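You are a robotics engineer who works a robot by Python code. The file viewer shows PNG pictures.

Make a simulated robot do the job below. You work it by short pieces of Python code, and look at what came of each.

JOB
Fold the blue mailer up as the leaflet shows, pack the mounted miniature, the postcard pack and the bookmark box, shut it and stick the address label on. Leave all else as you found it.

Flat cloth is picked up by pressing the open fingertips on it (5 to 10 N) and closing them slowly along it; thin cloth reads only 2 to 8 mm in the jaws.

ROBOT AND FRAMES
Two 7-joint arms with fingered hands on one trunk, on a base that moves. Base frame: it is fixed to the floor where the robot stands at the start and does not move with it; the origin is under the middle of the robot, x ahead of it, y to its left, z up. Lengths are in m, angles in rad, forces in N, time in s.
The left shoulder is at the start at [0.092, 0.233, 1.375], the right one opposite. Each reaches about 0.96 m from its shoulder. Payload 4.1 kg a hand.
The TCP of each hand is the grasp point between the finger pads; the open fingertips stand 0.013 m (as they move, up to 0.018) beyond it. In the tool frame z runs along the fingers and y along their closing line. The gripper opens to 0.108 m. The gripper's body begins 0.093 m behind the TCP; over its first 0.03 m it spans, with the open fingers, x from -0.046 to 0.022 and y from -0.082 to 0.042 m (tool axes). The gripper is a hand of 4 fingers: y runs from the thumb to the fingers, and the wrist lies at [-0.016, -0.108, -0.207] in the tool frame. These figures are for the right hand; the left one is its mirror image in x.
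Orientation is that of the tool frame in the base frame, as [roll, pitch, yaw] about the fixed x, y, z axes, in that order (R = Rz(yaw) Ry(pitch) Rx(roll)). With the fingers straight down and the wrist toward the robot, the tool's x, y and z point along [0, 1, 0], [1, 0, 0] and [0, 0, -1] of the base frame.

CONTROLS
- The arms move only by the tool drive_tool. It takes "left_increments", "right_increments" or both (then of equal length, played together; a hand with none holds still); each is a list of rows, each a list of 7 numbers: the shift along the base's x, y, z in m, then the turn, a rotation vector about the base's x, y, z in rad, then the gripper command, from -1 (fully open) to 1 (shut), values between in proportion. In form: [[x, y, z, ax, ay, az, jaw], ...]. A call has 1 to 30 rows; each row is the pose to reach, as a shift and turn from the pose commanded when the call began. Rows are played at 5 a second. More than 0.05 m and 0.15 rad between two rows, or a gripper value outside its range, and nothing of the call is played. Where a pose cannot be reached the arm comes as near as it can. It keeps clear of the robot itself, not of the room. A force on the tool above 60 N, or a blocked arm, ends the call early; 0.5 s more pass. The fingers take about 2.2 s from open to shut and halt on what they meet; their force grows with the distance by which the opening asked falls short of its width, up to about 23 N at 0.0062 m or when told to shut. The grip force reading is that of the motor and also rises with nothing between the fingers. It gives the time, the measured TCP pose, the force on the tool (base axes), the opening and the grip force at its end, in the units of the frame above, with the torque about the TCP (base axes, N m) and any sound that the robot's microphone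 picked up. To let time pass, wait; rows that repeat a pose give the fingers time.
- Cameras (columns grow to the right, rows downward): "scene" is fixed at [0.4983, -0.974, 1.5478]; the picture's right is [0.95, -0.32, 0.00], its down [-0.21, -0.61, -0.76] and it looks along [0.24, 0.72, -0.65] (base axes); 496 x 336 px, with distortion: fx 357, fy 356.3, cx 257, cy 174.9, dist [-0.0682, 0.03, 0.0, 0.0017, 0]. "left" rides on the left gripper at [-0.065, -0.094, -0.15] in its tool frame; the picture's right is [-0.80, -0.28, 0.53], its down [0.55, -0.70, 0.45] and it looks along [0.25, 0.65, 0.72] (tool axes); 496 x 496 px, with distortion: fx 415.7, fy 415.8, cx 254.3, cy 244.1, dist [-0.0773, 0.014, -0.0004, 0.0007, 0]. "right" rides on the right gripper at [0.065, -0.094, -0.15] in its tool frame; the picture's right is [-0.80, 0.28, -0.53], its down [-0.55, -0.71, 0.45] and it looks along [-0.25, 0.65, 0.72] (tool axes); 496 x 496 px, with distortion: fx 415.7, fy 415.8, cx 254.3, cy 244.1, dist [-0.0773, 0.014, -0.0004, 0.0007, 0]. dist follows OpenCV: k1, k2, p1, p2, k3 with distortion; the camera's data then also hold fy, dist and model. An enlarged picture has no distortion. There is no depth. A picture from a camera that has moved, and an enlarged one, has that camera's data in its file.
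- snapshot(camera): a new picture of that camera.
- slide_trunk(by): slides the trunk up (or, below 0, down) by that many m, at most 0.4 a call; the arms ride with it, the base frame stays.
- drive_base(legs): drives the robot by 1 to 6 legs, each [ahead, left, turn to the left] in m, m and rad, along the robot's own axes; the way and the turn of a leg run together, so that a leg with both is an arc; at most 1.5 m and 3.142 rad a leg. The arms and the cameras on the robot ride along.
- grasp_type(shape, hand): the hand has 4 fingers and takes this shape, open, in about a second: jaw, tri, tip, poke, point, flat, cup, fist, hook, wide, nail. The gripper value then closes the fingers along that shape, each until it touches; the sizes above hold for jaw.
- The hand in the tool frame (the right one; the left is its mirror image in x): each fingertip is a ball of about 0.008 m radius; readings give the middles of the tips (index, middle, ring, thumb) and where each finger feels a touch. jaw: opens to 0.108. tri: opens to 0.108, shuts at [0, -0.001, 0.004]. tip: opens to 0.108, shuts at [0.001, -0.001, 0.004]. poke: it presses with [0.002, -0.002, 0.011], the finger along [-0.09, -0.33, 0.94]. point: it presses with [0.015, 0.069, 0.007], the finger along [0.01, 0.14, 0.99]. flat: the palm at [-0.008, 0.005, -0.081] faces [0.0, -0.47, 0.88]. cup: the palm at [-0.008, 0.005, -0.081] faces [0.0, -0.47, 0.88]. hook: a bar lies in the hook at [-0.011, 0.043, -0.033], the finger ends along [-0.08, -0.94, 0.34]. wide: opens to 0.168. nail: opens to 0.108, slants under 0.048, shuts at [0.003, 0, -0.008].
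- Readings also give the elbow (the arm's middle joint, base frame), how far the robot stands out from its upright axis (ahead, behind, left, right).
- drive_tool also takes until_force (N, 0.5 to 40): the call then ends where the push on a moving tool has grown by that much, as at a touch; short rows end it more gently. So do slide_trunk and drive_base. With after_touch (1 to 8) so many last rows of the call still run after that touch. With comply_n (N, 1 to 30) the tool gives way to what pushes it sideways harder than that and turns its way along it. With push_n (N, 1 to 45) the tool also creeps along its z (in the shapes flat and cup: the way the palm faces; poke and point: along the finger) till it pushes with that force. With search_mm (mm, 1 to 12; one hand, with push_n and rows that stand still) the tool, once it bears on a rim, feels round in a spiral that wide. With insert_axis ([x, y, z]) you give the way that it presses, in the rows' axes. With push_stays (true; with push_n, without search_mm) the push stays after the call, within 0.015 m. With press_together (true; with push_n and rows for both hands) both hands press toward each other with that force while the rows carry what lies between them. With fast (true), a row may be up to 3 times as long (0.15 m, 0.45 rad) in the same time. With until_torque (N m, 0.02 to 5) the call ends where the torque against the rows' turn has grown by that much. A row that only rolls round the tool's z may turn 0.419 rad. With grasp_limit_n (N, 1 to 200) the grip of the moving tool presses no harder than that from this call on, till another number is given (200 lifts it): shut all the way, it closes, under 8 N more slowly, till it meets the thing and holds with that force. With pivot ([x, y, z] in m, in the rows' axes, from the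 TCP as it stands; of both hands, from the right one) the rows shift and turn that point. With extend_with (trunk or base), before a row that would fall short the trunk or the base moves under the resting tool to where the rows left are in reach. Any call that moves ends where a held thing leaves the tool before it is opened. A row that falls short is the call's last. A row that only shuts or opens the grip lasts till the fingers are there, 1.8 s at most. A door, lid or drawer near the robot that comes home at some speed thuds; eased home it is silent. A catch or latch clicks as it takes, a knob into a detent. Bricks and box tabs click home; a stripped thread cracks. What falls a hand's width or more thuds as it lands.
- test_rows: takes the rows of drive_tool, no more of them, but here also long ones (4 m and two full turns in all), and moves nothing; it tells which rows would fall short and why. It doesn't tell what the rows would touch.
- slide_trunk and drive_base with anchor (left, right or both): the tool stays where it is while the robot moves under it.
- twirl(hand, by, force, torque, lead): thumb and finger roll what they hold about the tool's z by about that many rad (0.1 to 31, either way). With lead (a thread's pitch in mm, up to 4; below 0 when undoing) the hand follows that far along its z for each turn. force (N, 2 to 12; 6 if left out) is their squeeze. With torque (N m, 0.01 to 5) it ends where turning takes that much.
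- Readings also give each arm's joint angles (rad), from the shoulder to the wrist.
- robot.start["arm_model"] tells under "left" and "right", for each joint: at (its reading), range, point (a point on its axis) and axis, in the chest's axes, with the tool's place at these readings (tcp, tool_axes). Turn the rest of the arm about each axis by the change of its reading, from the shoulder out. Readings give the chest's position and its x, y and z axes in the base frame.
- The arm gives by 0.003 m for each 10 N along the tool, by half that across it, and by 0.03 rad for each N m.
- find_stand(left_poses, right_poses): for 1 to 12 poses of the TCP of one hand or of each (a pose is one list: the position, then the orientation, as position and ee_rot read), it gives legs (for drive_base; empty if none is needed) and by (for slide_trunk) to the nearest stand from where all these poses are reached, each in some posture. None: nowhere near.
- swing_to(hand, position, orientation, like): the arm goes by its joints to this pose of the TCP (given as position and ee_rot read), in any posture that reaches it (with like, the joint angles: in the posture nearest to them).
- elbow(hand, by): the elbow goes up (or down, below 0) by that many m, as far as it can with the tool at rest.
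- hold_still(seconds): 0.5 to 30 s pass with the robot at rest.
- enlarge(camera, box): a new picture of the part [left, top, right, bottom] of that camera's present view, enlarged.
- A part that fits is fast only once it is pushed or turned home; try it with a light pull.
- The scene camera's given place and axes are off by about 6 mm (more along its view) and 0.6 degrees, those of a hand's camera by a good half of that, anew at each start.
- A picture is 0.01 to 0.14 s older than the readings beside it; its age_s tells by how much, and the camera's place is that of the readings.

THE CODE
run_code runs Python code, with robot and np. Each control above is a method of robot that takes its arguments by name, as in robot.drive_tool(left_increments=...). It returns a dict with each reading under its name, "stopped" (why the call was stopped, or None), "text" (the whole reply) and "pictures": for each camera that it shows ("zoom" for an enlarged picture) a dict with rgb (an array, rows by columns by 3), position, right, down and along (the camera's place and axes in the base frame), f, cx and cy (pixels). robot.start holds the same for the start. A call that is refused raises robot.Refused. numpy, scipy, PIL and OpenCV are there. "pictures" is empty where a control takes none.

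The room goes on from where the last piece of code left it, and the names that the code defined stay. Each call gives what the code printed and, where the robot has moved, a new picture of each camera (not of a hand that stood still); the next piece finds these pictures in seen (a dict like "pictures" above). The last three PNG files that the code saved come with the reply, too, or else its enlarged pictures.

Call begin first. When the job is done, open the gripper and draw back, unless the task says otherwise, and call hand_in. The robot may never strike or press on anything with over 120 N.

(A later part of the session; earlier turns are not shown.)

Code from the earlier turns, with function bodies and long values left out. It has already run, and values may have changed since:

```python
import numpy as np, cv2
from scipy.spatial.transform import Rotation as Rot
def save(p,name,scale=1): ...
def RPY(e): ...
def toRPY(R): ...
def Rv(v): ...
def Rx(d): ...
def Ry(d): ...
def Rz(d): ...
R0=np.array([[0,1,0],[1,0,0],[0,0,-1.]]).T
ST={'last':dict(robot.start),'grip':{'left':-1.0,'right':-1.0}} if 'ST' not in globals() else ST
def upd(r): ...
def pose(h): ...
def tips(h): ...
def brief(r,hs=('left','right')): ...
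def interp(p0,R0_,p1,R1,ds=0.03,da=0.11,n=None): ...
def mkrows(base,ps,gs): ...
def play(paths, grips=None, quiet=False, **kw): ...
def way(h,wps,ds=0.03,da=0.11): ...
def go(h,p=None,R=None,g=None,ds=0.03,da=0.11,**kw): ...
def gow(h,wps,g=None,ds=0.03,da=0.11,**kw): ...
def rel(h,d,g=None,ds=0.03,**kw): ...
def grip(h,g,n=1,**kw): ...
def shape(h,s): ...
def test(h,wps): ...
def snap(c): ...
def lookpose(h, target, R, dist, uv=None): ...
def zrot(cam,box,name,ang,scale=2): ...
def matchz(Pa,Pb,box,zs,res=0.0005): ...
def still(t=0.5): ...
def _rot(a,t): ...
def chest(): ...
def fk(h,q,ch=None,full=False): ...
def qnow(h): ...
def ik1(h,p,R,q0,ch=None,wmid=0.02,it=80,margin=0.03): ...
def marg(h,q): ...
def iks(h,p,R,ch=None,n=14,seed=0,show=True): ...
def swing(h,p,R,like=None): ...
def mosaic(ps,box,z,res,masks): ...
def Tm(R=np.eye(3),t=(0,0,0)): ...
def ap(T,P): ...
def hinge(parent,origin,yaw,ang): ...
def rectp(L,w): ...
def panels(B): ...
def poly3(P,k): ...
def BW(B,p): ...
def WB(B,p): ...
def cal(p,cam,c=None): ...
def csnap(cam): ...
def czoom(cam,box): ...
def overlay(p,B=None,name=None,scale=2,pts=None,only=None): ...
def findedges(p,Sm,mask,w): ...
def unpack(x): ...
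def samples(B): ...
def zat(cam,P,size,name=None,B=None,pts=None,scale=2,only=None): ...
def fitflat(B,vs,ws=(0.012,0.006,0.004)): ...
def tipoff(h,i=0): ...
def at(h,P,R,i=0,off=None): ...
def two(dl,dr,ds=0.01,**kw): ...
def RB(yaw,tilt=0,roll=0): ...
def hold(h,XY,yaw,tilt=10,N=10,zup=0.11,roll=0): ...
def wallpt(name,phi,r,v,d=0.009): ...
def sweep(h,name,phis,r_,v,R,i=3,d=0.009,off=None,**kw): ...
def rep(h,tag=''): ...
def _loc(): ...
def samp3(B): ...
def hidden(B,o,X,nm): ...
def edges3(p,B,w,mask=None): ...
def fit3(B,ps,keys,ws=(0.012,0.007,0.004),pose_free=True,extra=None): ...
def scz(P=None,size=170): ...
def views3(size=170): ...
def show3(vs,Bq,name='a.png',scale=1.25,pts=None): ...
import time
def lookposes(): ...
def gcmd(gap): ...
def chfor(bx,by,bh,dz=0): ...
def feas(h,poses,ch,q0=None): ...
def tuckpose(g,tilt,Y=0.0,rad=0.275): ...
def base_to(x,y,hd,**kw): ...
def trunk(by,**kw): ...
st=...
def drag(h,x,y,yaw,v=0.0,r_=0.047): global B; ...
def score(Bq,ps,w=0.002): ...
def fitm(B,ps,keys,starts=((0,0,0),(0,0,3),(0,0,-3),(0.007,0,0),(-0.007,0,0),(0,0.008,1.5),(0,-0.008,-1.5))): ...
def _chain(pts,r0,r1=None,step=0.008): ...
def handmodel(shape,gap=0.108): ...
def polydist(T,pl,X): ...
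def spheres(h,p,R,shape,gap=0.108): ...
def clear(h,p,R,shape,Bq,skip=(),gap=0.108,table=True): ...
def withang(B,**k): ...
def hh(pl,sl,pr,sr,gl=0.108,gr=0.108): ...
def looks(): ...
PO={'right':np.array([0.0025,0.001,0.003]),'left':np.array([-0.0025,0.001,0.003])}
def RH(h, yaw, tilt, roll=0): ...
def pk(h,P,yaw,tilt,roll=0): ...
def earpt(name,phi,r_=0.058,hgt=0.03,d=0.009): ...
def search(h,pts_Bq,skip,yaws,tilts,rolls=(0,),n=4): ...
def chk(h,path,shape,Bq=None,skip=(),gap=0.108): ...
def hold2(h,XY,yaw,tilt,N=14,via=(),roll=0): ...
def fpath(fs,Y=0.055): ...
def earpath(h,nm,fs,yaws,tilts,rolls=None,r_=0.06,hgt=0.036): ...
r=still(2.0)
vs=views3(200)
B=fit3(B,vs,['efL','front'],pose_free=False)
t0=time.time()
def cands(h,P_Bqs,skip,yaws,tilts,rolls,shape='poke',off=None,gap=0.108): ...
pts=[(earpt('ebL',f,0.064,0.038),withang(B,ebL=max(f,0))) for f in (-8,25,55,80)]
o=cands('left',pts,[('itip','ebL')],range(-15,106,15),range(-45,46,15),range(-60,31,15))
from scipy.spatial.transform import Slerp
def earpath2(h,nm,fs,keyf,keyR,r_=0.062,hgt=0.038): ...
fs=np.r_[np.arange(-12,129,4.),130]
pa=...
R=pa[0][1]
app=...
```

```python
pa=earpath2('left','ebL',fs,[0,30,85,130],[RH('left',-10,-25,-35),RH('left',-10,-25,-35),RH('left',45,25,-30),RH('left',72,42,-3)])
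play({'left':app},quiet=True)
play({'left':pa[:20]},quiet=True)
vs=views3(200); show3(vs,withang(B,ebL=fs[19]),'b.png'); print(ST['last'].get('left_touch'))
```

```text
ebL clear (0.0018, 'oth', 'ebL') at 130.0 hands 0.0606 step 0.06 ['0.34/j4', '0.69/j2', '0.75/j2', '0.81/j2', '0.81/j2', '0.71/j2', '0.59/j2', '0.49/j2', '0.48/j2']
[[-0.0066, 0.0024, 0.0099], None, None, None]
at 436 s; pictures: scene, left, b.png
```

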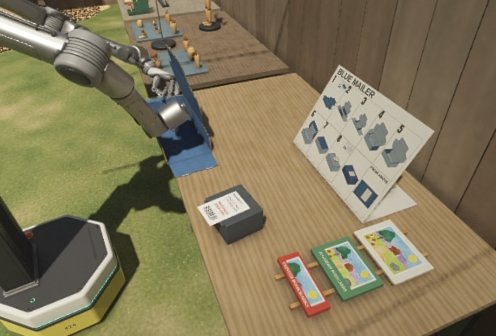

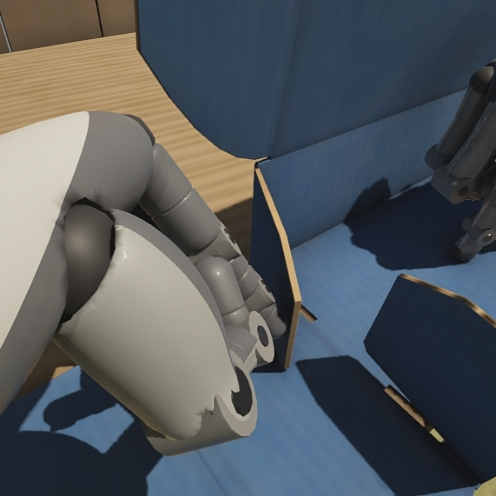

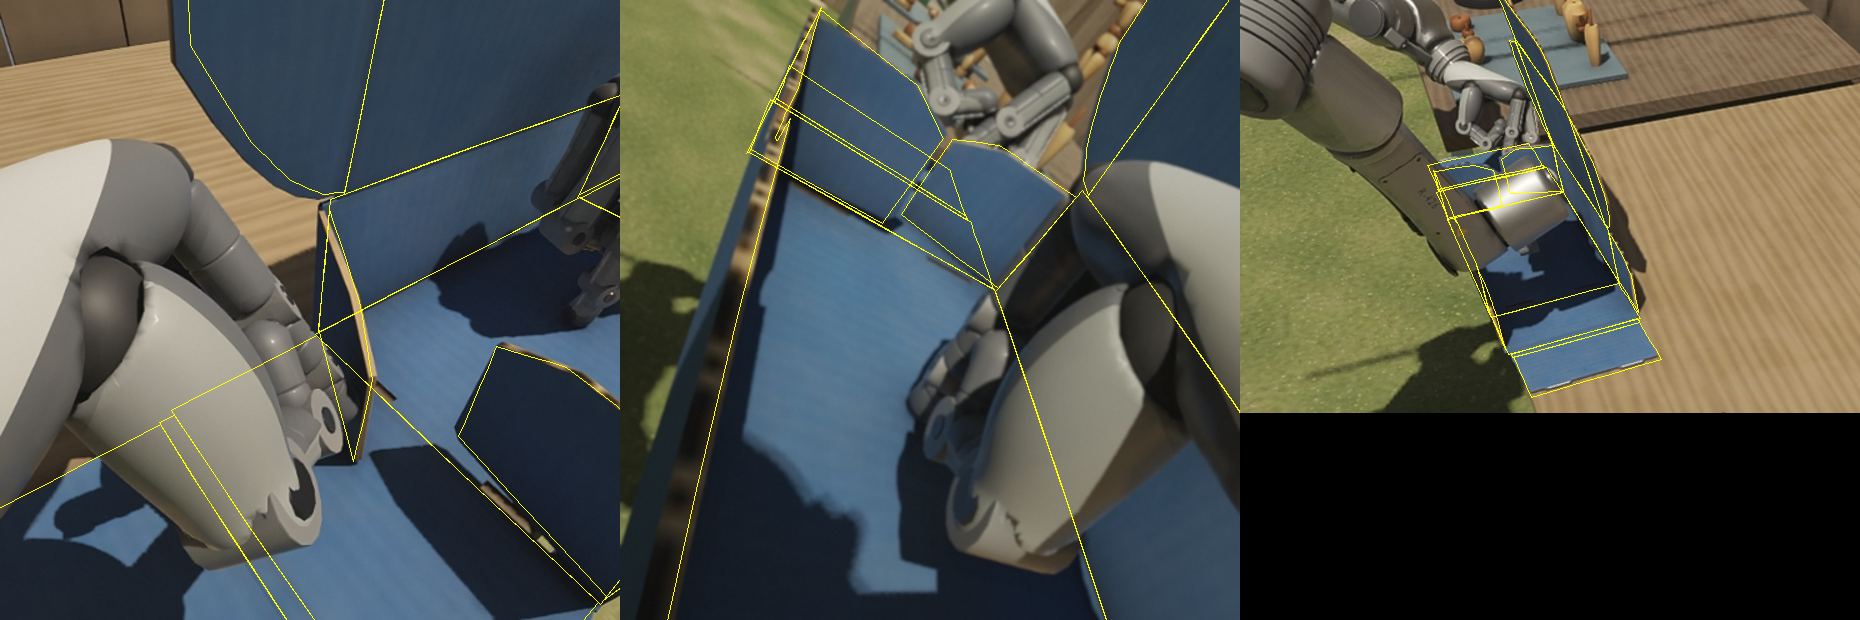

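```python
play({'left':pa[20:]},quiet=True); r=still(2.0); print(r['left_mean force'],r['right_mean force'],r.get('left_touch'))
play({'left':[p for p,f in zip(pa,fs) if f>=68][::-1][1::2]},quiet=True)
gow('left',[at('left',BW(B,[0.0,0.2,0.10]),RH('left',30,10,-20),off=PO['left']),(BW(B,[-0.06,0.19,0.17]),RH('left',25,-10))],quiet=True); still()
B['ang']['ebL']=95
vs=views3(200); B=fit3(B,vs[:2],['efL','ebL','front','back'],pose_free=False); show3(vs,B)
```

```text
[-0.33, 0.77, 0.22] [-0.44, -1.63, 10.6] [[0.0042, 0.0028, 0.0112], None, None, None]
fit efL=90.3(0.8) ebL=92.2(0.3) front=84.6(0.3) back=88.4(0.2) n [69, 38] med 1.2mm
at 448 s; pictures: scene, left, a.png
```

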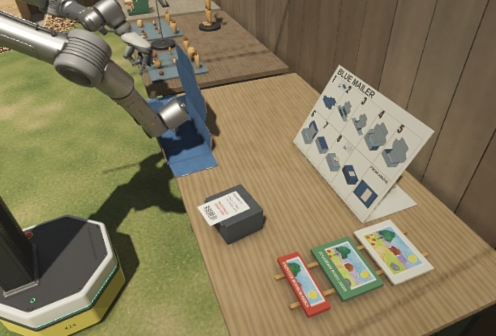

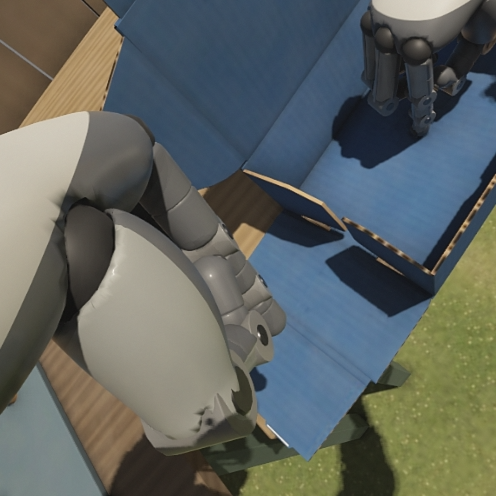

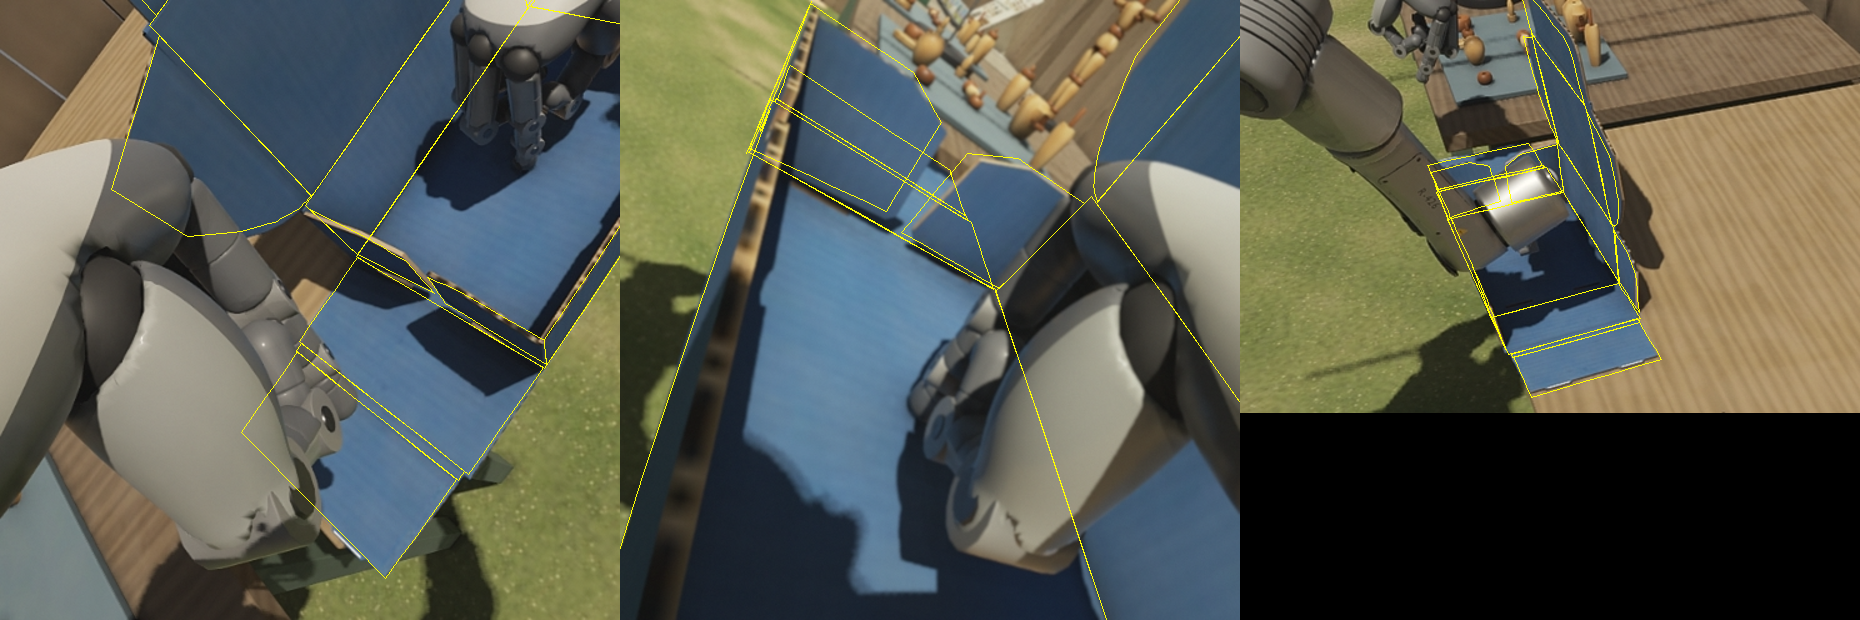

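```python
B['ang'].update(efL=93,ebL=94,front=85,back=89)
gow('right',[pk('right',BW(B,[0.0,-0.03,0.04]),75,20),pk('right',BW(B,[-0.02,-0.14,0.14]),75,20),(BW(B,[-0.08,-0.2,0.2]),RH('right',25,-5))],quiet=True)
base_to(-0.07,0.17,5,anchor='both')
play(looks(),quiet=True); still()
vs=views3(200); B=fitm(B,vs,['front','back','lid','efL','ebL']); show3(vs,B)
for yw,tl in ((75,20),(60,10),(60,20),(45,10),(75,10)):
    print(yw,tl,clear('left',*pk('left',BW(B,[0.005,0.0,0.011]),yw,tl),'poke',B,skip=[('itip','*')]),feas('left',[pk('left',BW(B,[0.005,0.0,0.011]),yw,tl)],chest(),qnow('left')))
```

```text
base [-0.0702, 0.1659, 0.083] None
fit x=0.5428(0.0002) y=0.2096(0.0003) yaw=7.1(0.1) front=83.5(0.3) back=88.7(0.4) lid=5.5(0.6) efL=93.0(25.0) ebL=93.6(0.6) n [70, 95, 27] med 0.6mm
score 59 64 pose 0.5428 0.2096 7.1
75 20 (0.0218, 'idx', 'floor') ['0.74/j3']
60 10 (0.0217, 'idx', 'floor') ['0.89/j2']
60 20 (0.0218, 'idx', 'floor') ['0.92/j2']
45 10 (0.0217, 'idx', 'floor') ['0.84/j2']
75 10 (0.02, 'body', 'lid') ['0.91/j2']
at 457 s; pictures: scene, right, left, a.png
```

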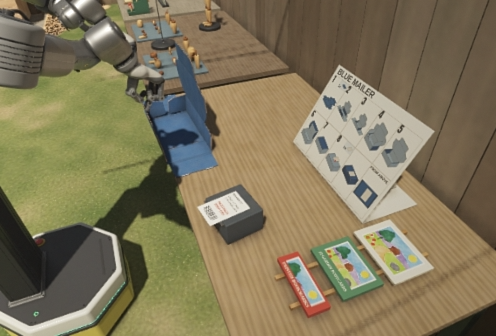

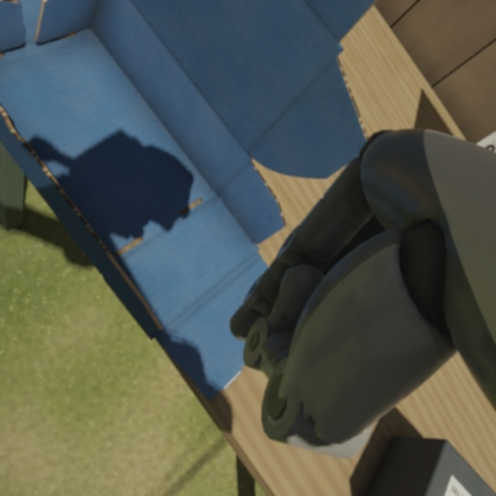

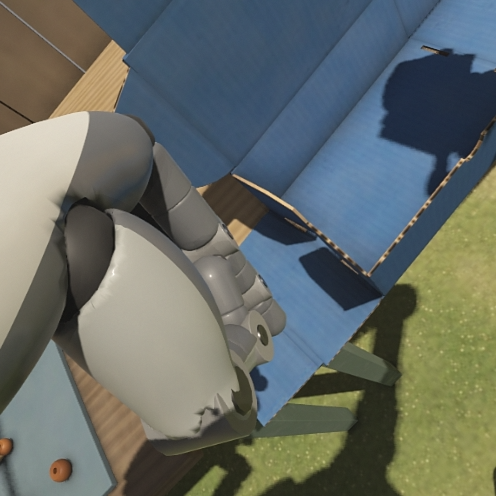

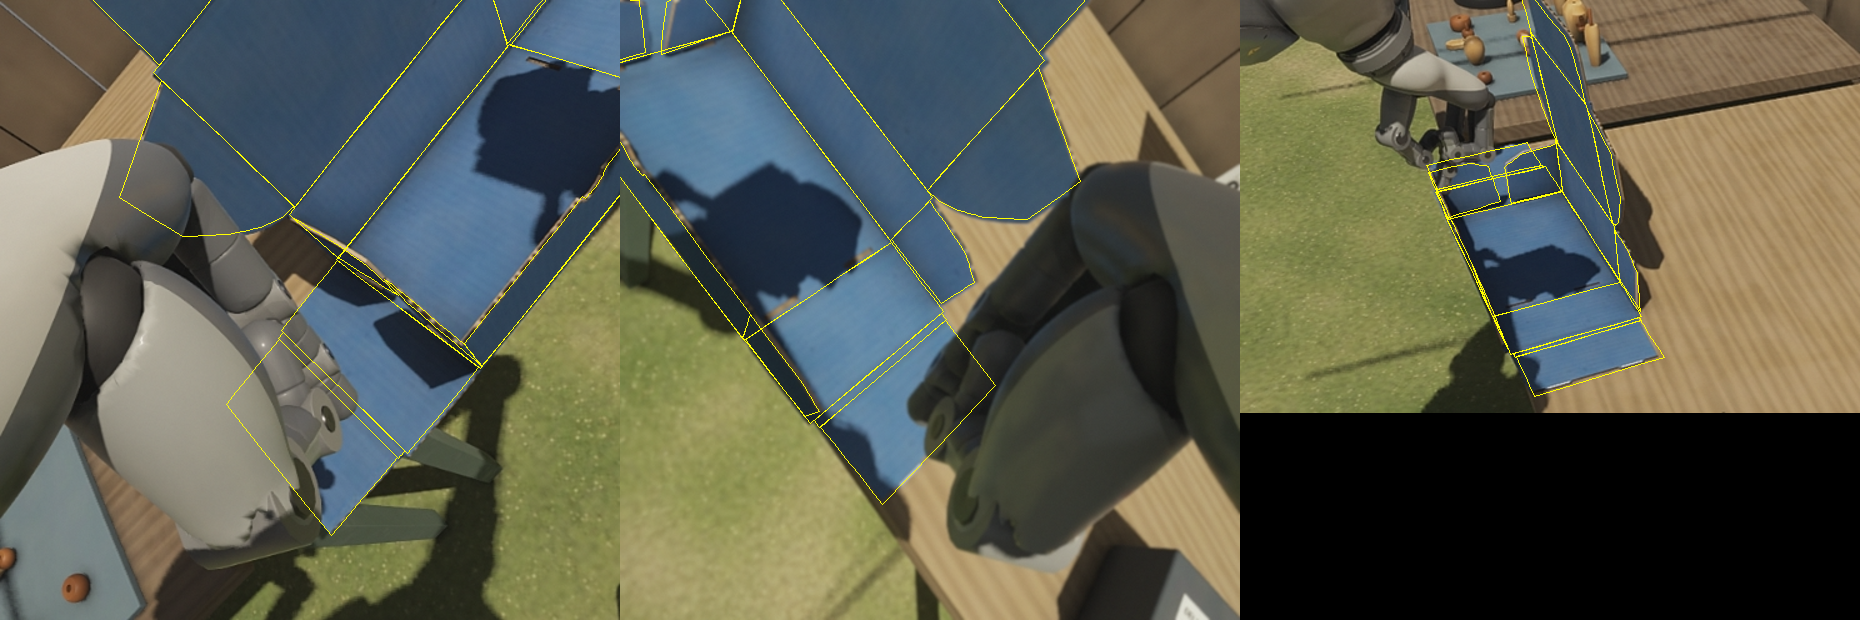

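```python
B['yaw']=6.8
hold2('left',(0.003,0.0),62,12,14,via=[(-0.02,0.08,0.15),(-0.005,0.02,0.08)])
fs=np.r_[np.arange(-12,129,6.),132]
pa=earpath('right','efR',fs,np.interp(fs,[0,130],[20,80]),[43]*len(fs))
gow('right',[pk('right',BW(B,[-0.13,-0.18,0.11]),20,43),pa[0]],quiet=True)
play({'right':pa},quiet=True); r=still(2.5); print(r['right_mean force'],r['left_mean force'],r.get('right_touch'))
play({'right':[p for p,f in zip(pa,fs) if f>=70][::-1]},quiet=True)
B['ang']['efR']=97
fs=np.r_[np.arange(-12,129,4.),132]
pa=earpath2('right','ebR',fs,[0,30,85,132],[RH('right',-10,-25,-35),RH('right',-10,-25,-35),RH('right',45,25,-30),RH('right',72,42,-3)])
R=pa[0][1]
app=way('right',[pk('right',BW(B,[-0.01,-0.19,0.06]),58,43),at('right',BW(B,[0.0,-0.24,0.10]),RH('right',20,10,-20),off=PO['right']),at('right',BW(B,[0.10,-0.235,0.06]),R,off=PO['right']),pa[0]],ds=0.02)
print(chk('right',app,'poke'))
vs=views3(200); show3(vs,B)
```

```text
approach clearance (0.0118, 'itip', 'table')
hold left [-0.0006  0.0046  0.0114] [-0.34, -2.93, 14.96]
efR clear (0.0072, 'idx', 'efR') at 132.0 hands 0.0642 ['0.48/j7', '0.29/j7', '--', '--', '--', '--', '--', '--']
t=473.6 stop=None
  r p=[0.51   0.0298 0.865 ] e=[136.8  -0.1 134.1] F=[-1.5 -0.4  0. ] gap=0.0000 gf=0.0
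  | left_touch: [[-0.0073, -0.0064, 0.0078], -, -, -]
  | right_touch: [[0.0047, 0.0037, 0.0119], -, -, -]
  | right hand out of reach, approached as far as the arm can: row 10 (row 10: joint 7 at its end (1 is at the shoulder); short by 0.004 m and 0.035 rad)
Traceback (most recent call last):
  File "code76", line 7, in <module>
    play({'right':pa},quiet=True); r=still(2.5); print(r['right_mean force'],r['left_mean force'],r.get('right_touch'))
    ~~~~^^^^^^^^^^^^^^^^^^^^^^^^^
RuntimeError: short of reach
at 474 s; pictures: scene, right, left
```

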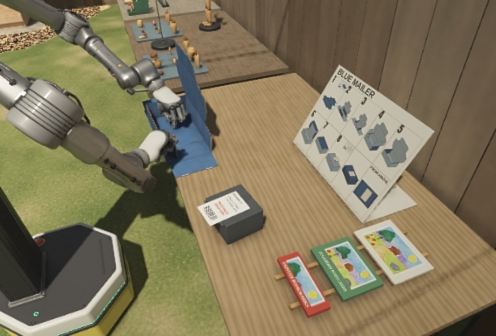

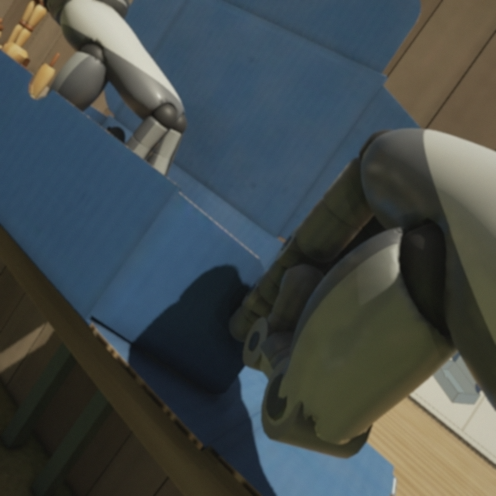

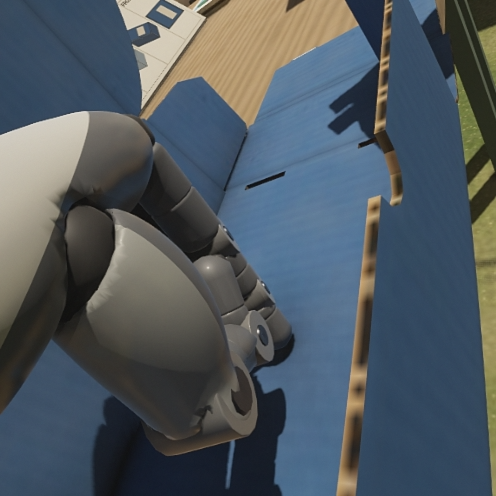

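```python
print(qnow('right'),ST['last']['right_elbow'])
def ok(h,path,show=True):
    idx=np.unique(np.round(np.linspace(0,len(path)-1,min(30,len(path)))).astype(int)); ps=[path[i] for i in idx]
    t=robot.test_rows(**{h+'_increments':mkrows(pose(h),ps,[ST['grip'][h]]*len(ps))})['text']
    good=t.startswith('every row is in reach')
    if not good and show: print('NOT OK:',t[:420])
    return good
def run(h,path,g=None,**kw):
    if not ok(h,path): raise RuntimeError('path not in reach')
    return play({h:path},{h:g},quiet=True,**kw)
run('right',way('right',[pk('right',BW(B,[-0.09,-0.2,0.06]),25,40),pk('right',BW(B,[-0.12,-0.2,0.10]),15,15)]))
print(qnow('right'))
fs=np.r_[np.arange(0,129,6.),132]
for yws,tls in (([35,80],[25,35]),([45,80],[30,40]),([20,75],[15,30])):
    pa=earpath('right','efR',fs,np.interp(fs,[0,130],yws),np.interp(fs,[0,130],tls),hgt=0.04)
    app=way('right',[pk('right',BW(B,[-0.12,-0.2,0.10]),yws[0],tls[0]),pa[0]])
    print(ok('right',app+pa))
```

```text
[ 0.815  0.929 -1.862  1.358 -1.674 -0.867  3.011] [0.2886, -0.2971, 1.2237]
[ 0.876  1.15  -1.904  2.066 -0.515 -0.897  2.046]
efR clear (0.0009, 'idx', 'efR') at 0.0 hands 0.0576 ['0.86/j7', '1.04/j4', '1.11/j2', '1.07/j2', '1.03/j2', '0.95/j4', '0.92/j4']
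True
efR clear (0.0027, 'idx', 'efR') at 0.0 hands 0.0622 ['--', '--', '--', '--', '--', '--', '--']
True
efR clear (-0.0043, 'idx', 'efR') at 0.0 hands 0.0541 ['0.68/j4', '0.79/j4', '0.90/j4', '1.03/j4', '1.17/j4', '1.14/j2', '1.10/j2']
True
at 476 s; pictures: scene, right
```

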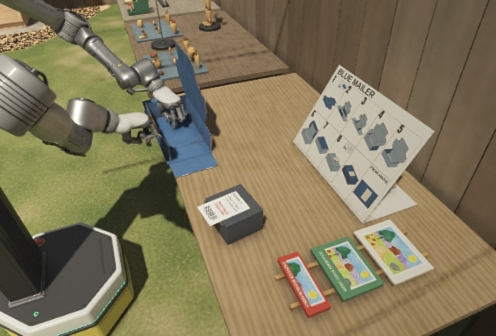

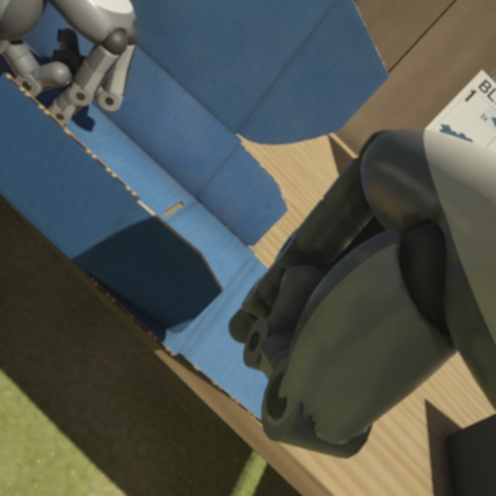

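```python
pa=earpath('right','efR',fs,np.interp(fs,[0,130],[35,80]),np.interp(fs,[0,130],[27,35]),hgt=0.04)
app=way('right',[pk('right',BW(B,[-0.12,-0.2,0.08]),35,27),pa[0]])
run('right',app+pa); r=still(2.5); print(r['right_mean force'],r['left_mean force'],r.get('right_touch'),qnow('right'))
play({'right':[p for p,f in zip(pa,fs) if f>=70][::-1]},quiet=True)
B['ang']['efR']=97
fs=np.r_[np.arange(-12,129,4.),132]
pa=earpath2('right','ebR',fs,[0,30,85,132],[RH('right',-10,-25,-35),RH('right',-10,-25,-35),RH('right',45,15,-25),RH('right',72,36,-3)])
R=pa[0][1]
app=way('right',[pk('right',BW(B,[-0.01,-0.19,0.06]),58,30),at('right',BW(B,[0.0,-0.24,0.10]),RH('right',20,5,-20),off=PO['right']),at('right',BW(B,[0.10,-0.235,0.06]),R,off=PO['right']),pa[0]],ds=0.02)
print(chk('right',app,'poke'),ok('right',app+pa))
vs=views3(200); show3(vs,B)
```

```text
efR clear (0.0018, 'idx', 'efR') at 0.0 hands 0.0576 ['0.38/j7', '--', '--', '--', '--', '--', '--']
[0.77, -0.66, -0.02] [-1.2, -1.64, 15.08] [[0.0065, 0.0062, 0.0081], None, None, None] [ 0.469  0.534 -0.763  0.967 -0.841  1.002  1.203]
ebR clear (0.001, 'body', 'wingR') at 100.0 hands 0.0539 step 0.06 ['0.25/j7', '0.39/j7', '0.45/j3', '0.66/j3', '0.90/j3', '1.06/j4', '0.98/j4', '0.81/j4', '0.77/j4']
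(0.0102, 'th', 'ebR') True
at 488 s; pictures: scene, right, a.png
```

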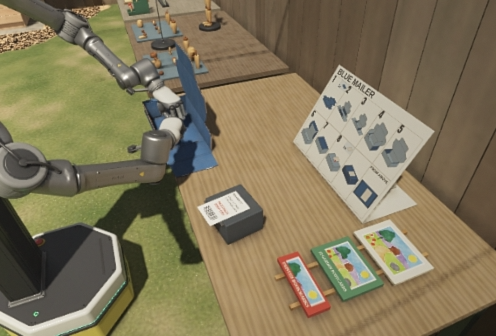

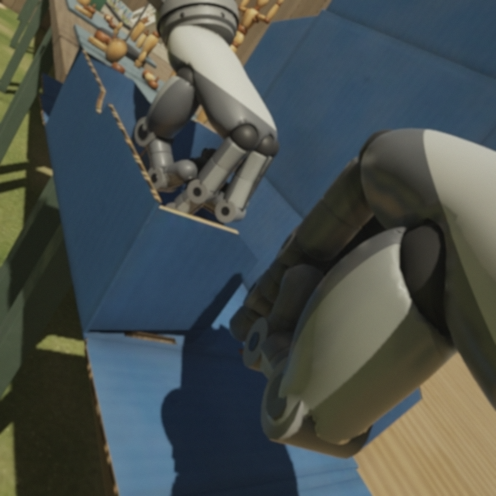

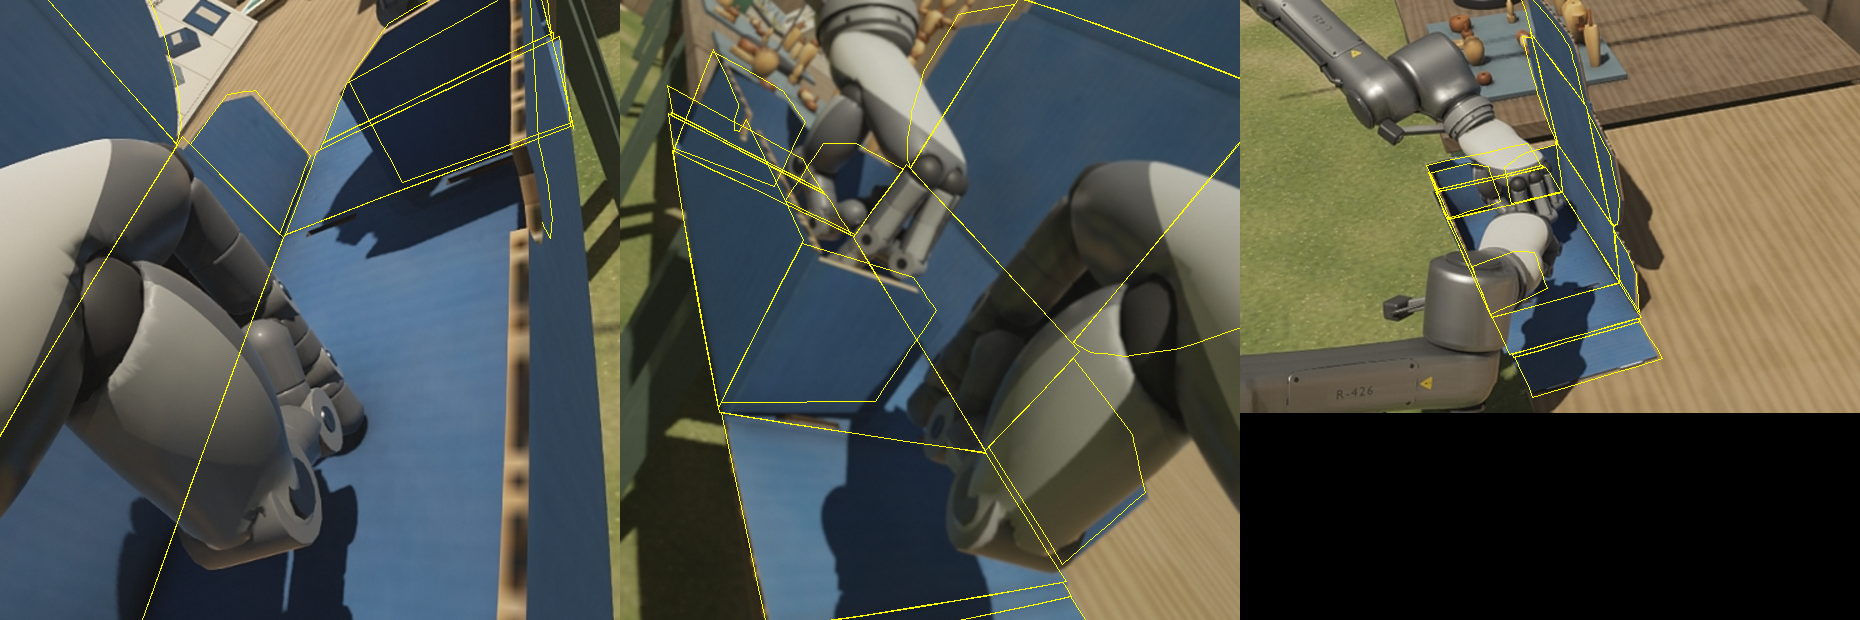

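```python
run('right',app); print(qnow('right'),ST['last']['right_elbow'])
run('right',pa); r=still(2.5); print(r['right_mean force'],r['left_mean force'],r.get('right_touch'),qnow('right'))
play({'right':[p for p,f in zip(pa,fs) if f>=68][::-1][1::2]},quiet=True)
run('right',way('right',[at('right',BW(B,[0.0,-0.2,0.10]),RH('right',30,5,-20),off=PO['right']),(BW(B,[-0.06,-0.21,0.17]),RH('right',25,-10))])); still()
print(qnow('right'))
B['ang']['ebR']=96
vs=views3(200); B=fit3(B,vs,['efR','ebR','front','back'],pose_free=False); show3(vs,B)
```

```text
[ 0.918  0.564 -1.395  0.501 -0.724  0.756  2.88 ] [0.347, -0.1667, 1.1962]
[-0.13, -0.63, 0.13] [-0.19, -2.03, 14.61] [[-0.0038, 0.0065, 0.012], None, None, None] [ 0.567  0.466 -0.815  0.77  -0.684  0.951  1.173]
[ 1.279  1.162 -1.869  2.103  0.642 -0.7    1.227]
fit efR=96.7(0.6) ebR=96.0(1.0) front=85.5(0.2) back=85.9(0.1) n [60, 65, 45] med 0.7mm
at 511 s; pictures: scene, right, a.png
```

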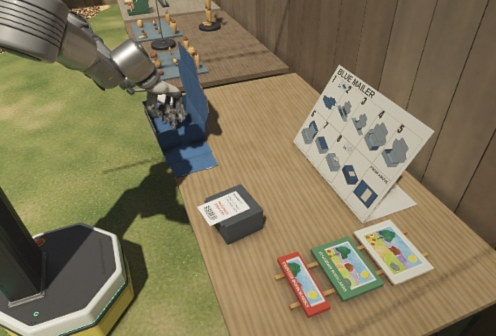

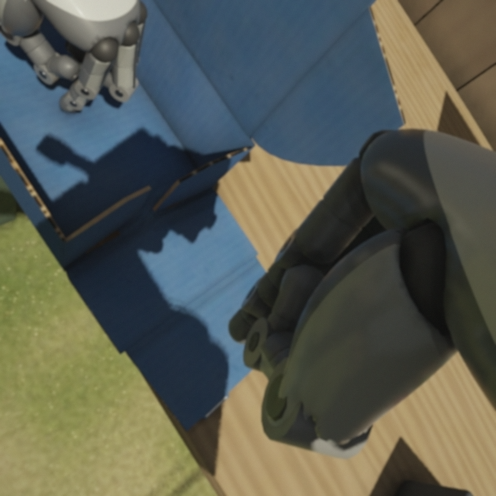

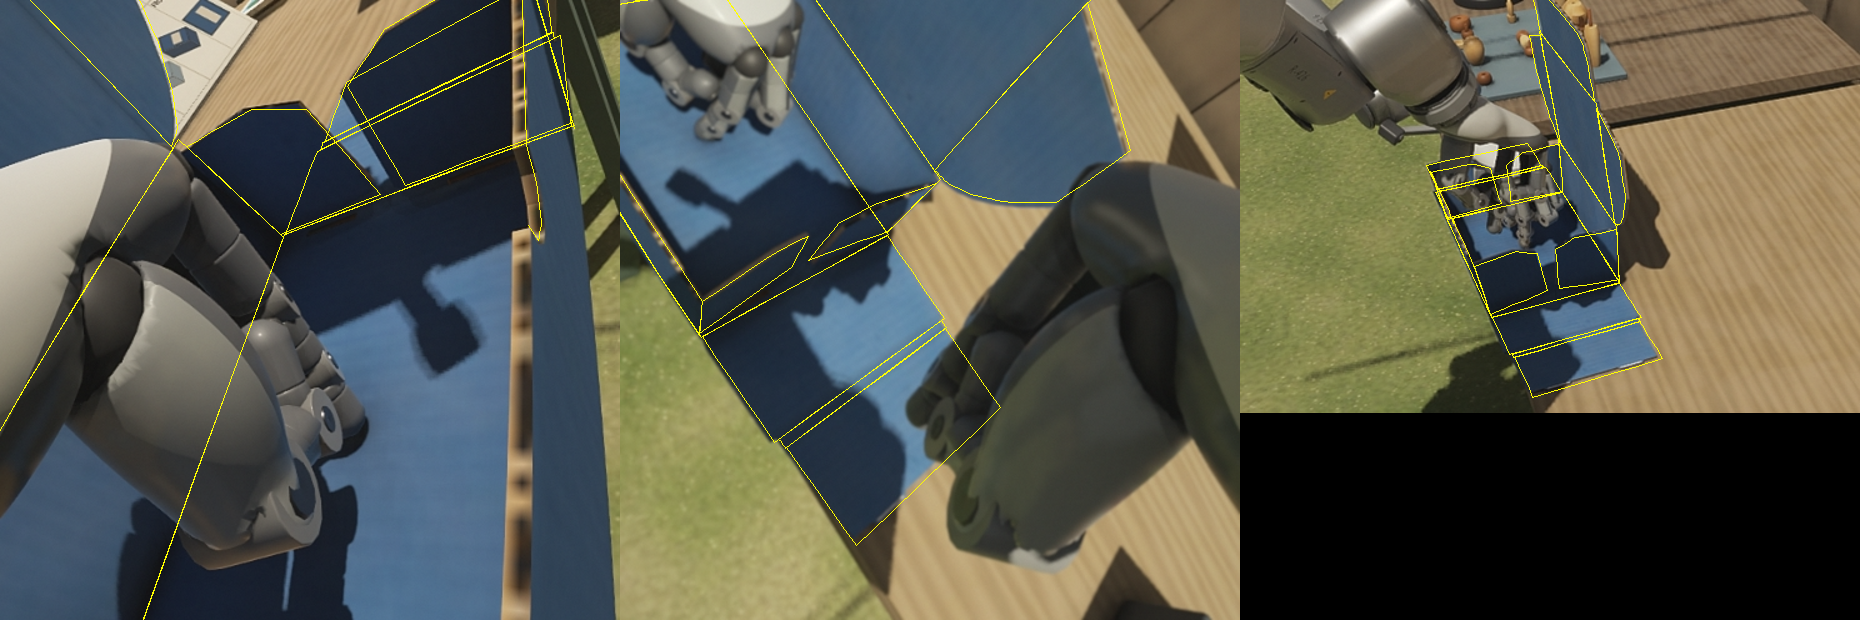

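```python
B['ang'].update(efL=89,ebL=89,efR=95,ebR=95,front=84.5,back=86)
run('left',way('left',[pk('left',BW(B,[-0.005,0.02,0.08]),62,12),pk('left',BW(B,[-0.03,0.10,0.16]),55,10),([0.42,0.50,1.10],Rz(-15)@R0)]))
shape('right','jaw')
def dragpath(h,G,Rg,poses,ds=0.015,da=0.06):
    out=[]; B0=dict(B); Gl=WB(B,G); Rl_=Rz(-B['yaw'])@Rg; cur=np.array([B['x'],B['y'],B['yaw']])
    for tgt in poses:
        tgt=np.array(tgt,float); n=int(np.ceil(max(np.linalg.norm(tgt[:2]-cur[:2])/ds,abs(np.radians(tgt[2]-cur[2]))/da,1)))
        for k in range(1,n+1):
            s=cur+(tgt-cur)*k/n; Bn=dict(B0,x=s[0],y=s[1],yaw=s[2]); out.append((BW(Bn,Gl)+[0,0,0.0005],Rz(s[2])@Rl_))
        cur=tgt
    return out
def drag2(h,poses,v=0.0,r_=0.047,panel='front'):
    global B
    Rg=RB(0,90-B['ang']['front']); G=wallpt('front',B['ang']['front'],r_,v,d=0)
    app=way(h,[(G+[0,0,0.08],Rg)]); dn=interp(*app[-1],G,Rg,ds=0.015); dp=dragpath(h,G,Rg,poses)
    print('clear',chk(h,app,ST['last'][h+'_shape']))
    if not ok(h,app+dn+dp): raise RuntimeError('reach')
    play({h:app},{h:gcmd(0.04)},quiet=True); play({h:dn},quiet=True)
    r=upd(robot.drive_tool(**{h+'_increments':[[0,0,0,0,0,0,1.0]]*2},grasp_limit_n=14)); ST['grip'][h]=1.0; print('gap',r[h+'_finger_gap'],r.get(h+'_touch'))
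    r=play({h:dp},quiet=True); print(r[h+'_force'],qnow(h))
    upd(robot.drive_tool(**{h+'_increments':[[0,0,0,0,0,0,gcmd(0.04)]]*2})); ST['grip'][h]=gcmd(0.04)
    rel(h,[0,0,0.08],quiet=True); B=dict(B,x=poses[-1][0],y=poses[-1][1],yaw=poses[-1][2])
drag2('right',[(0.60,0.20,20),(0.635,0.19,92)])
```

```text
right jaw [[0.0061, 0.0545, 0.007], [-0.0093, 0.0543, 0.0049], [-0.0278, 0.0554, 0.0018], [-0.0074, -0.0586, 0.0027]] None
clear (0.064, 'oth', 'efR')
gap 0.0013 [[0.0086, 0.0012, 0.0036], [-0.0097, 0.0014, 0.0029], [-0.0271, 0.0009, 0.0003], [0.0012, -0.0019, 0.0026]]
[-0.1, -0.3, -0.2] [ 1.159  0.504 -2.046  0.668  0.005  0.846  1.145]
at 532 s; pictures: scene, right, left
```

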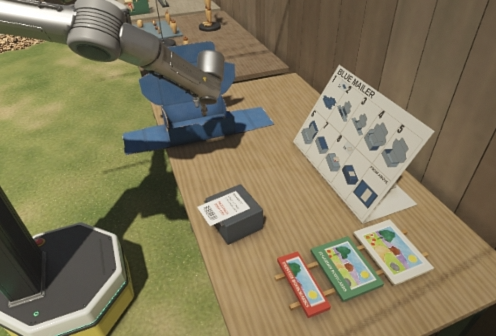

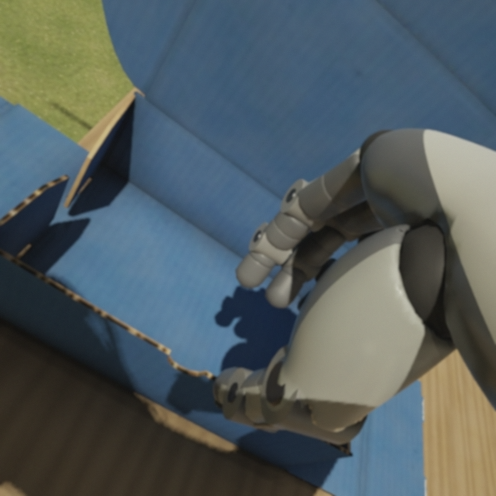

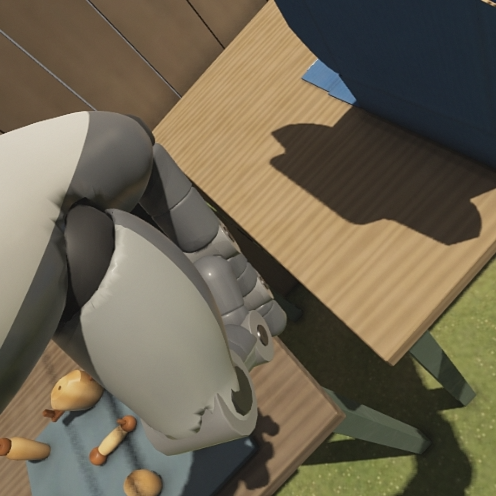

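```python
def RW(yaw,tilt=0,roll=0): return Rz(yaw)@Rx(roll)@Ry(-tilt)@R0
run('right',way('right',[([0.55,-0.03,1.0],RW(45,-5))])); shape('right','poke')
run('left',way('left',[([0.33,0.36,1.08],RW(-15,0)),([0.33,0.20,1.03],RW(0,0))])); shape('left','nail'); grip('left',0.15,2)
base_to(-0.16,0.12,22,anchor='both'); still()
vs=views3(200); B=fitm(B,vs,['front','back','lid','efL','ebL','efR','ebR']); show3(vs,B); print(qnow('left'),qnow('right'))
```

```text
right poke [[0.002, 0.0016, 0.004], [-0.0101, -0.0042, -0.0487], [-0.0273, -0.0081, -0.0536], [0.0075, -0.0012, -0.0425]] None
NOT OK: left hand would fall short: row 5, 6, 7, 8, 9, 10, 11, 12 (row 5: joint 3, 4 at its end (1 is at the shoulder); short by 0.03 m and 0.0 rad; another posture of the arm reaches the last pose; with extend_with the robot looks for a place from which the rows are in reach)
left fingertips at the last pose, as now bent (base frame): [[0.331, 0.198, 1.025], [0.326, 0.21, 1.079], [0.322, 0.227, 1.088], [0.327, 0.194, 1.072]
Traceback (most recent call last):
  File "code81", line 4, in <module>
    run('left',way('left',[([0.33,0.36,1.08],RW(-15,0)),([0.33,0.20,1.03],RW(0,0))])); shape('left','nail'); grip('left',0.15,2)
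    ~~~^^^^^^^^^^^^^^^^^^^^^^^^^^^^^^^^^^^^^^^^^^^^^^^^^^^^^^^^^^^^^^^^^^^^^^^^^^^^^^
  File "code77", line 10, in run
    if not ok(h,path): raise RuntimeError('path not in reach')
                       ^^^^^^^^^^^^^^^^^^^^^^^^^^^^^^^^^^^^^^^
RuntimeError: path not in reach
at 536 s; pictures: scene, right
```

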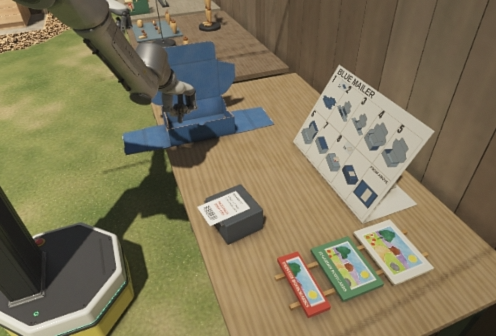

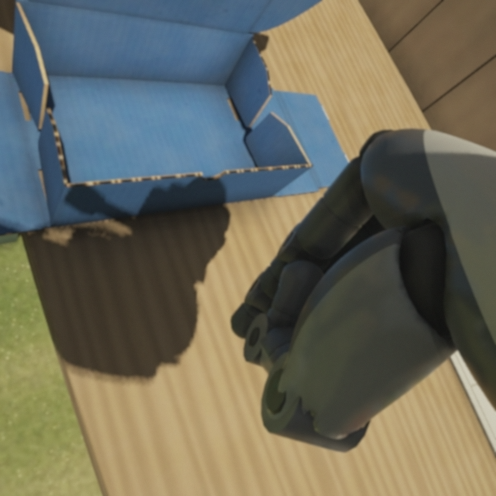

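```python
base_to(-0.16,0.12,22,anchor='both')
run('left',way('left',[([0.33,0.38,1.04],RW(-15,5)),([0.33,0.22,0.98],RW(0,5))])); shape('left','nail'); grip('left',0.15,2); still()
vs=views3(200); B=fitm(B,vs,['front','back','lid','efL','ebL','efR','ebR']); show3(vs,B); print(qnow('left'),qnow('right'))
```

```text
base [-0.1616, 0.1187, 0.391] None
left nail [[0.0001, 0.0584, 0.0038], [0.0096, -0.0044, -0.0513], [0.0266, -0.008, -0.0601], [0.0069, -0.058, 0.0037]] None
t=548.2 stop=None
  l p=[0.3308 0.2202 0.9784] e=[175.3   0.1  89.9] F=[ 0.8 -0.1 -0.6] gap=0.0458 gf=0.0
  | left_mean force: [0.02, 0.0, 0.05]
  | right_mean force: [0.1, 0.06, 0.1]
fit x=0.6312(0.0003) y=0.1847(0.0003) yaw=91.4(0.1) front=86.8(0.6) back=83.1(0.5) lid=9.5(0.7) efL=89.6(1.1) ebL=85.8(0.6) efR=95.0(25.0) ebR=102.5(1.9) n [89, 36, 23] med 0.6mm
score 38 35 pose 0.6312 0.1847 91.4
[ 0.686  0.295 -1.3    1.986  0.049 -1.503  1.206] [ 1.517  1.344 -2.377  1.724  0.016 -0.037  1.798]
at 549 s; pictures: scene, left, a.png
```

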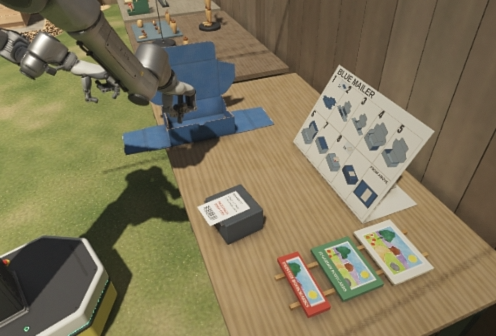

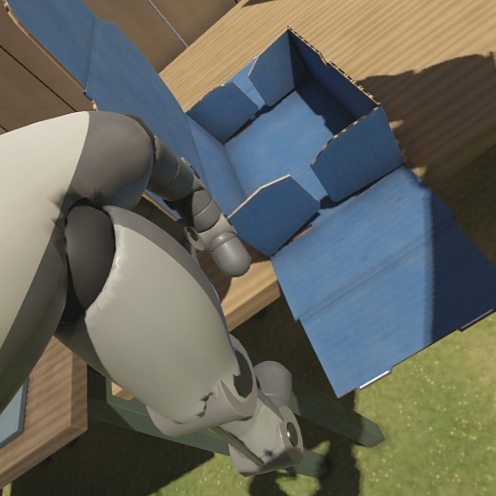

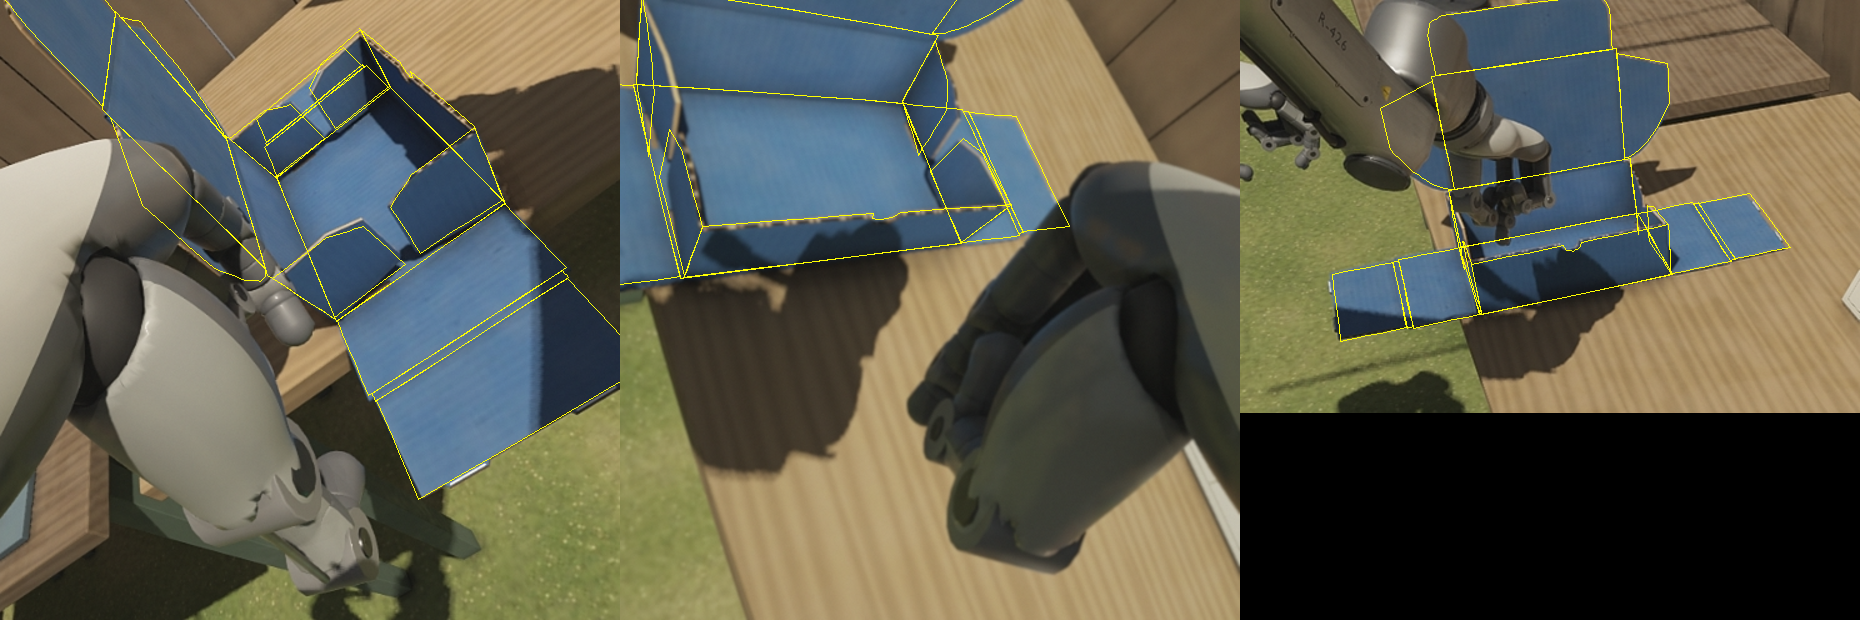

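```python
B['ang'].update(front=85,back=84,lid=8,efL=91,ebL=90,efR=93,ebR=95)
hold2('right',(0.006,-0.035),-26,3,14,via=[(-0.10,-0.035,0.17),(-0.01,-0.035,0.13)])
def flappt(S,sig,rho,u,X=0.0,d=0.009):
    Bq=withang(B,**{'side'+S:sig,'roll'+S:rho}); T=panels(Bq)['roll'+S][0]; v=X*np.sign(WB(B,ap(T,[0,1,0]))[0])
    return ap(T,[u,v,-d-0.001]),Bq
TO=tipoff('left',3)
st=[(s,min(26,s*0.87)) for s in np.r_[np.arange(-4,86,4.),88]]
pa=[];cs=[]
for s,ro in st:
    P,Bq=flappt('L',s,max(ro,0),0.060,-0.012); pr_=at('left',P,RH('left',90,35),off=TO); pa.append(pr_)
    cs.append(clear('left',*pr_,'nail',Bq,skip=[('ttip','rollL')],gap=0.046))
print(min(cs),min(hh(p,'nail',pose('right'),'poke',gl=0.046) for p in pa))
app=way('left',[at('left',BW(B,[-0.012,0.345,0.08]),RH('left',90,35),off=TO),at('left',BW(B,[-0.012,0.345,-0.02]),RH('left',90,35),off=TO),pa[0]],ds=0.02)
print(chk('left',app,'nail',gap=0.046),ok('left',app+pa))
```

```text
approach clearance (0.0119, 'itip', 'table')
t=553.4 stop=None
  r p=[0.6689 0.1912 0.836 ] e=[177.2   0.  155.4] F=[ 0.3 -0.1  0.5] gap=0.0000 gf=0.2
  | right hand out of reach, approached as far as the arm can: row 3 (row 3: joint 3 at its end (1 is at the shoulder); short by 0.004 m and 0.0 rad)
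Traceback (most recent call last):
  File "code83", line 3, in <module>
    hold2('right',(0.006,-0.035),-26,3,14,via=[(-0.10,-0.035,0.17),(-0.01,-0.035,0.13)])
    ~~~~~^^^^^^^^^^^^^^^^^^^^^^^^^^^^^^^^^^^^^^^^^^^^^^^^^^^^^^^^^^^^^^^^^^^^^^^^^^^^^^^
  File "code68", line 9, in hold2
    play({h:way(h,[(pose(h)[0]+[0,0,-0.018],None)],ds=0.003)},until_force=3,quiet=True)
    ~~~~^^^^^^^^^^^^^^^^^^^^^^^^^^^^^^^^^^^^^^^^^^^^^^^^^^^^^^^^^^^^^^^^^^^^^^^^^^^^^^^
RuntimeError: short of reach
at 553 s; pictures: scene, right
```

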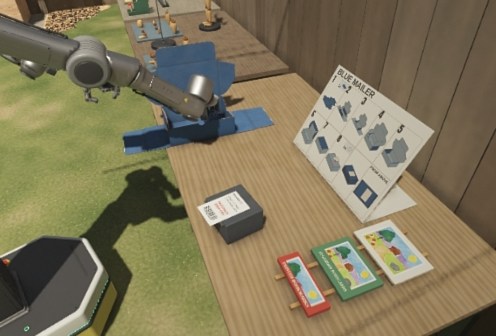

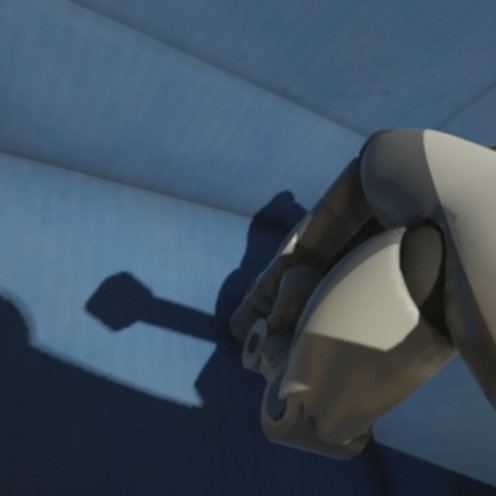

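```python
print(qnow('right'),ST['last']['right_elbow'])
rel('right',[0,0,0.012],quiet=True)
trunk(-0.09,anchor='both'); print(qnow('right'),qnow('left'))
r=upd(robot.elbow(hand='right',by=-0.08)); print(qnow('right'),r['right_elbow'],r['right_position'])
```

```text
[ 1.089  0.412 -2.532  0.349  0.777  0.623  1.389] [0.3432, -0.0166, 1.2042]
chest [-0.1582, 0.123, 1.2883] None
[ 1.299  0.74  -2.147  0.916  0.225  0.375  1.557] [ 0.798  0.272 -1.19   2.14   0.187 -1.719  1.183]
[ 1.023  0.709 -1.332  0.679 -0.911  0.634  2.084] [0.3635, -0.1036, 1.1633] [0.6656, 0.1896, 0.8497]
at 558 s; pictures: scene, right
```

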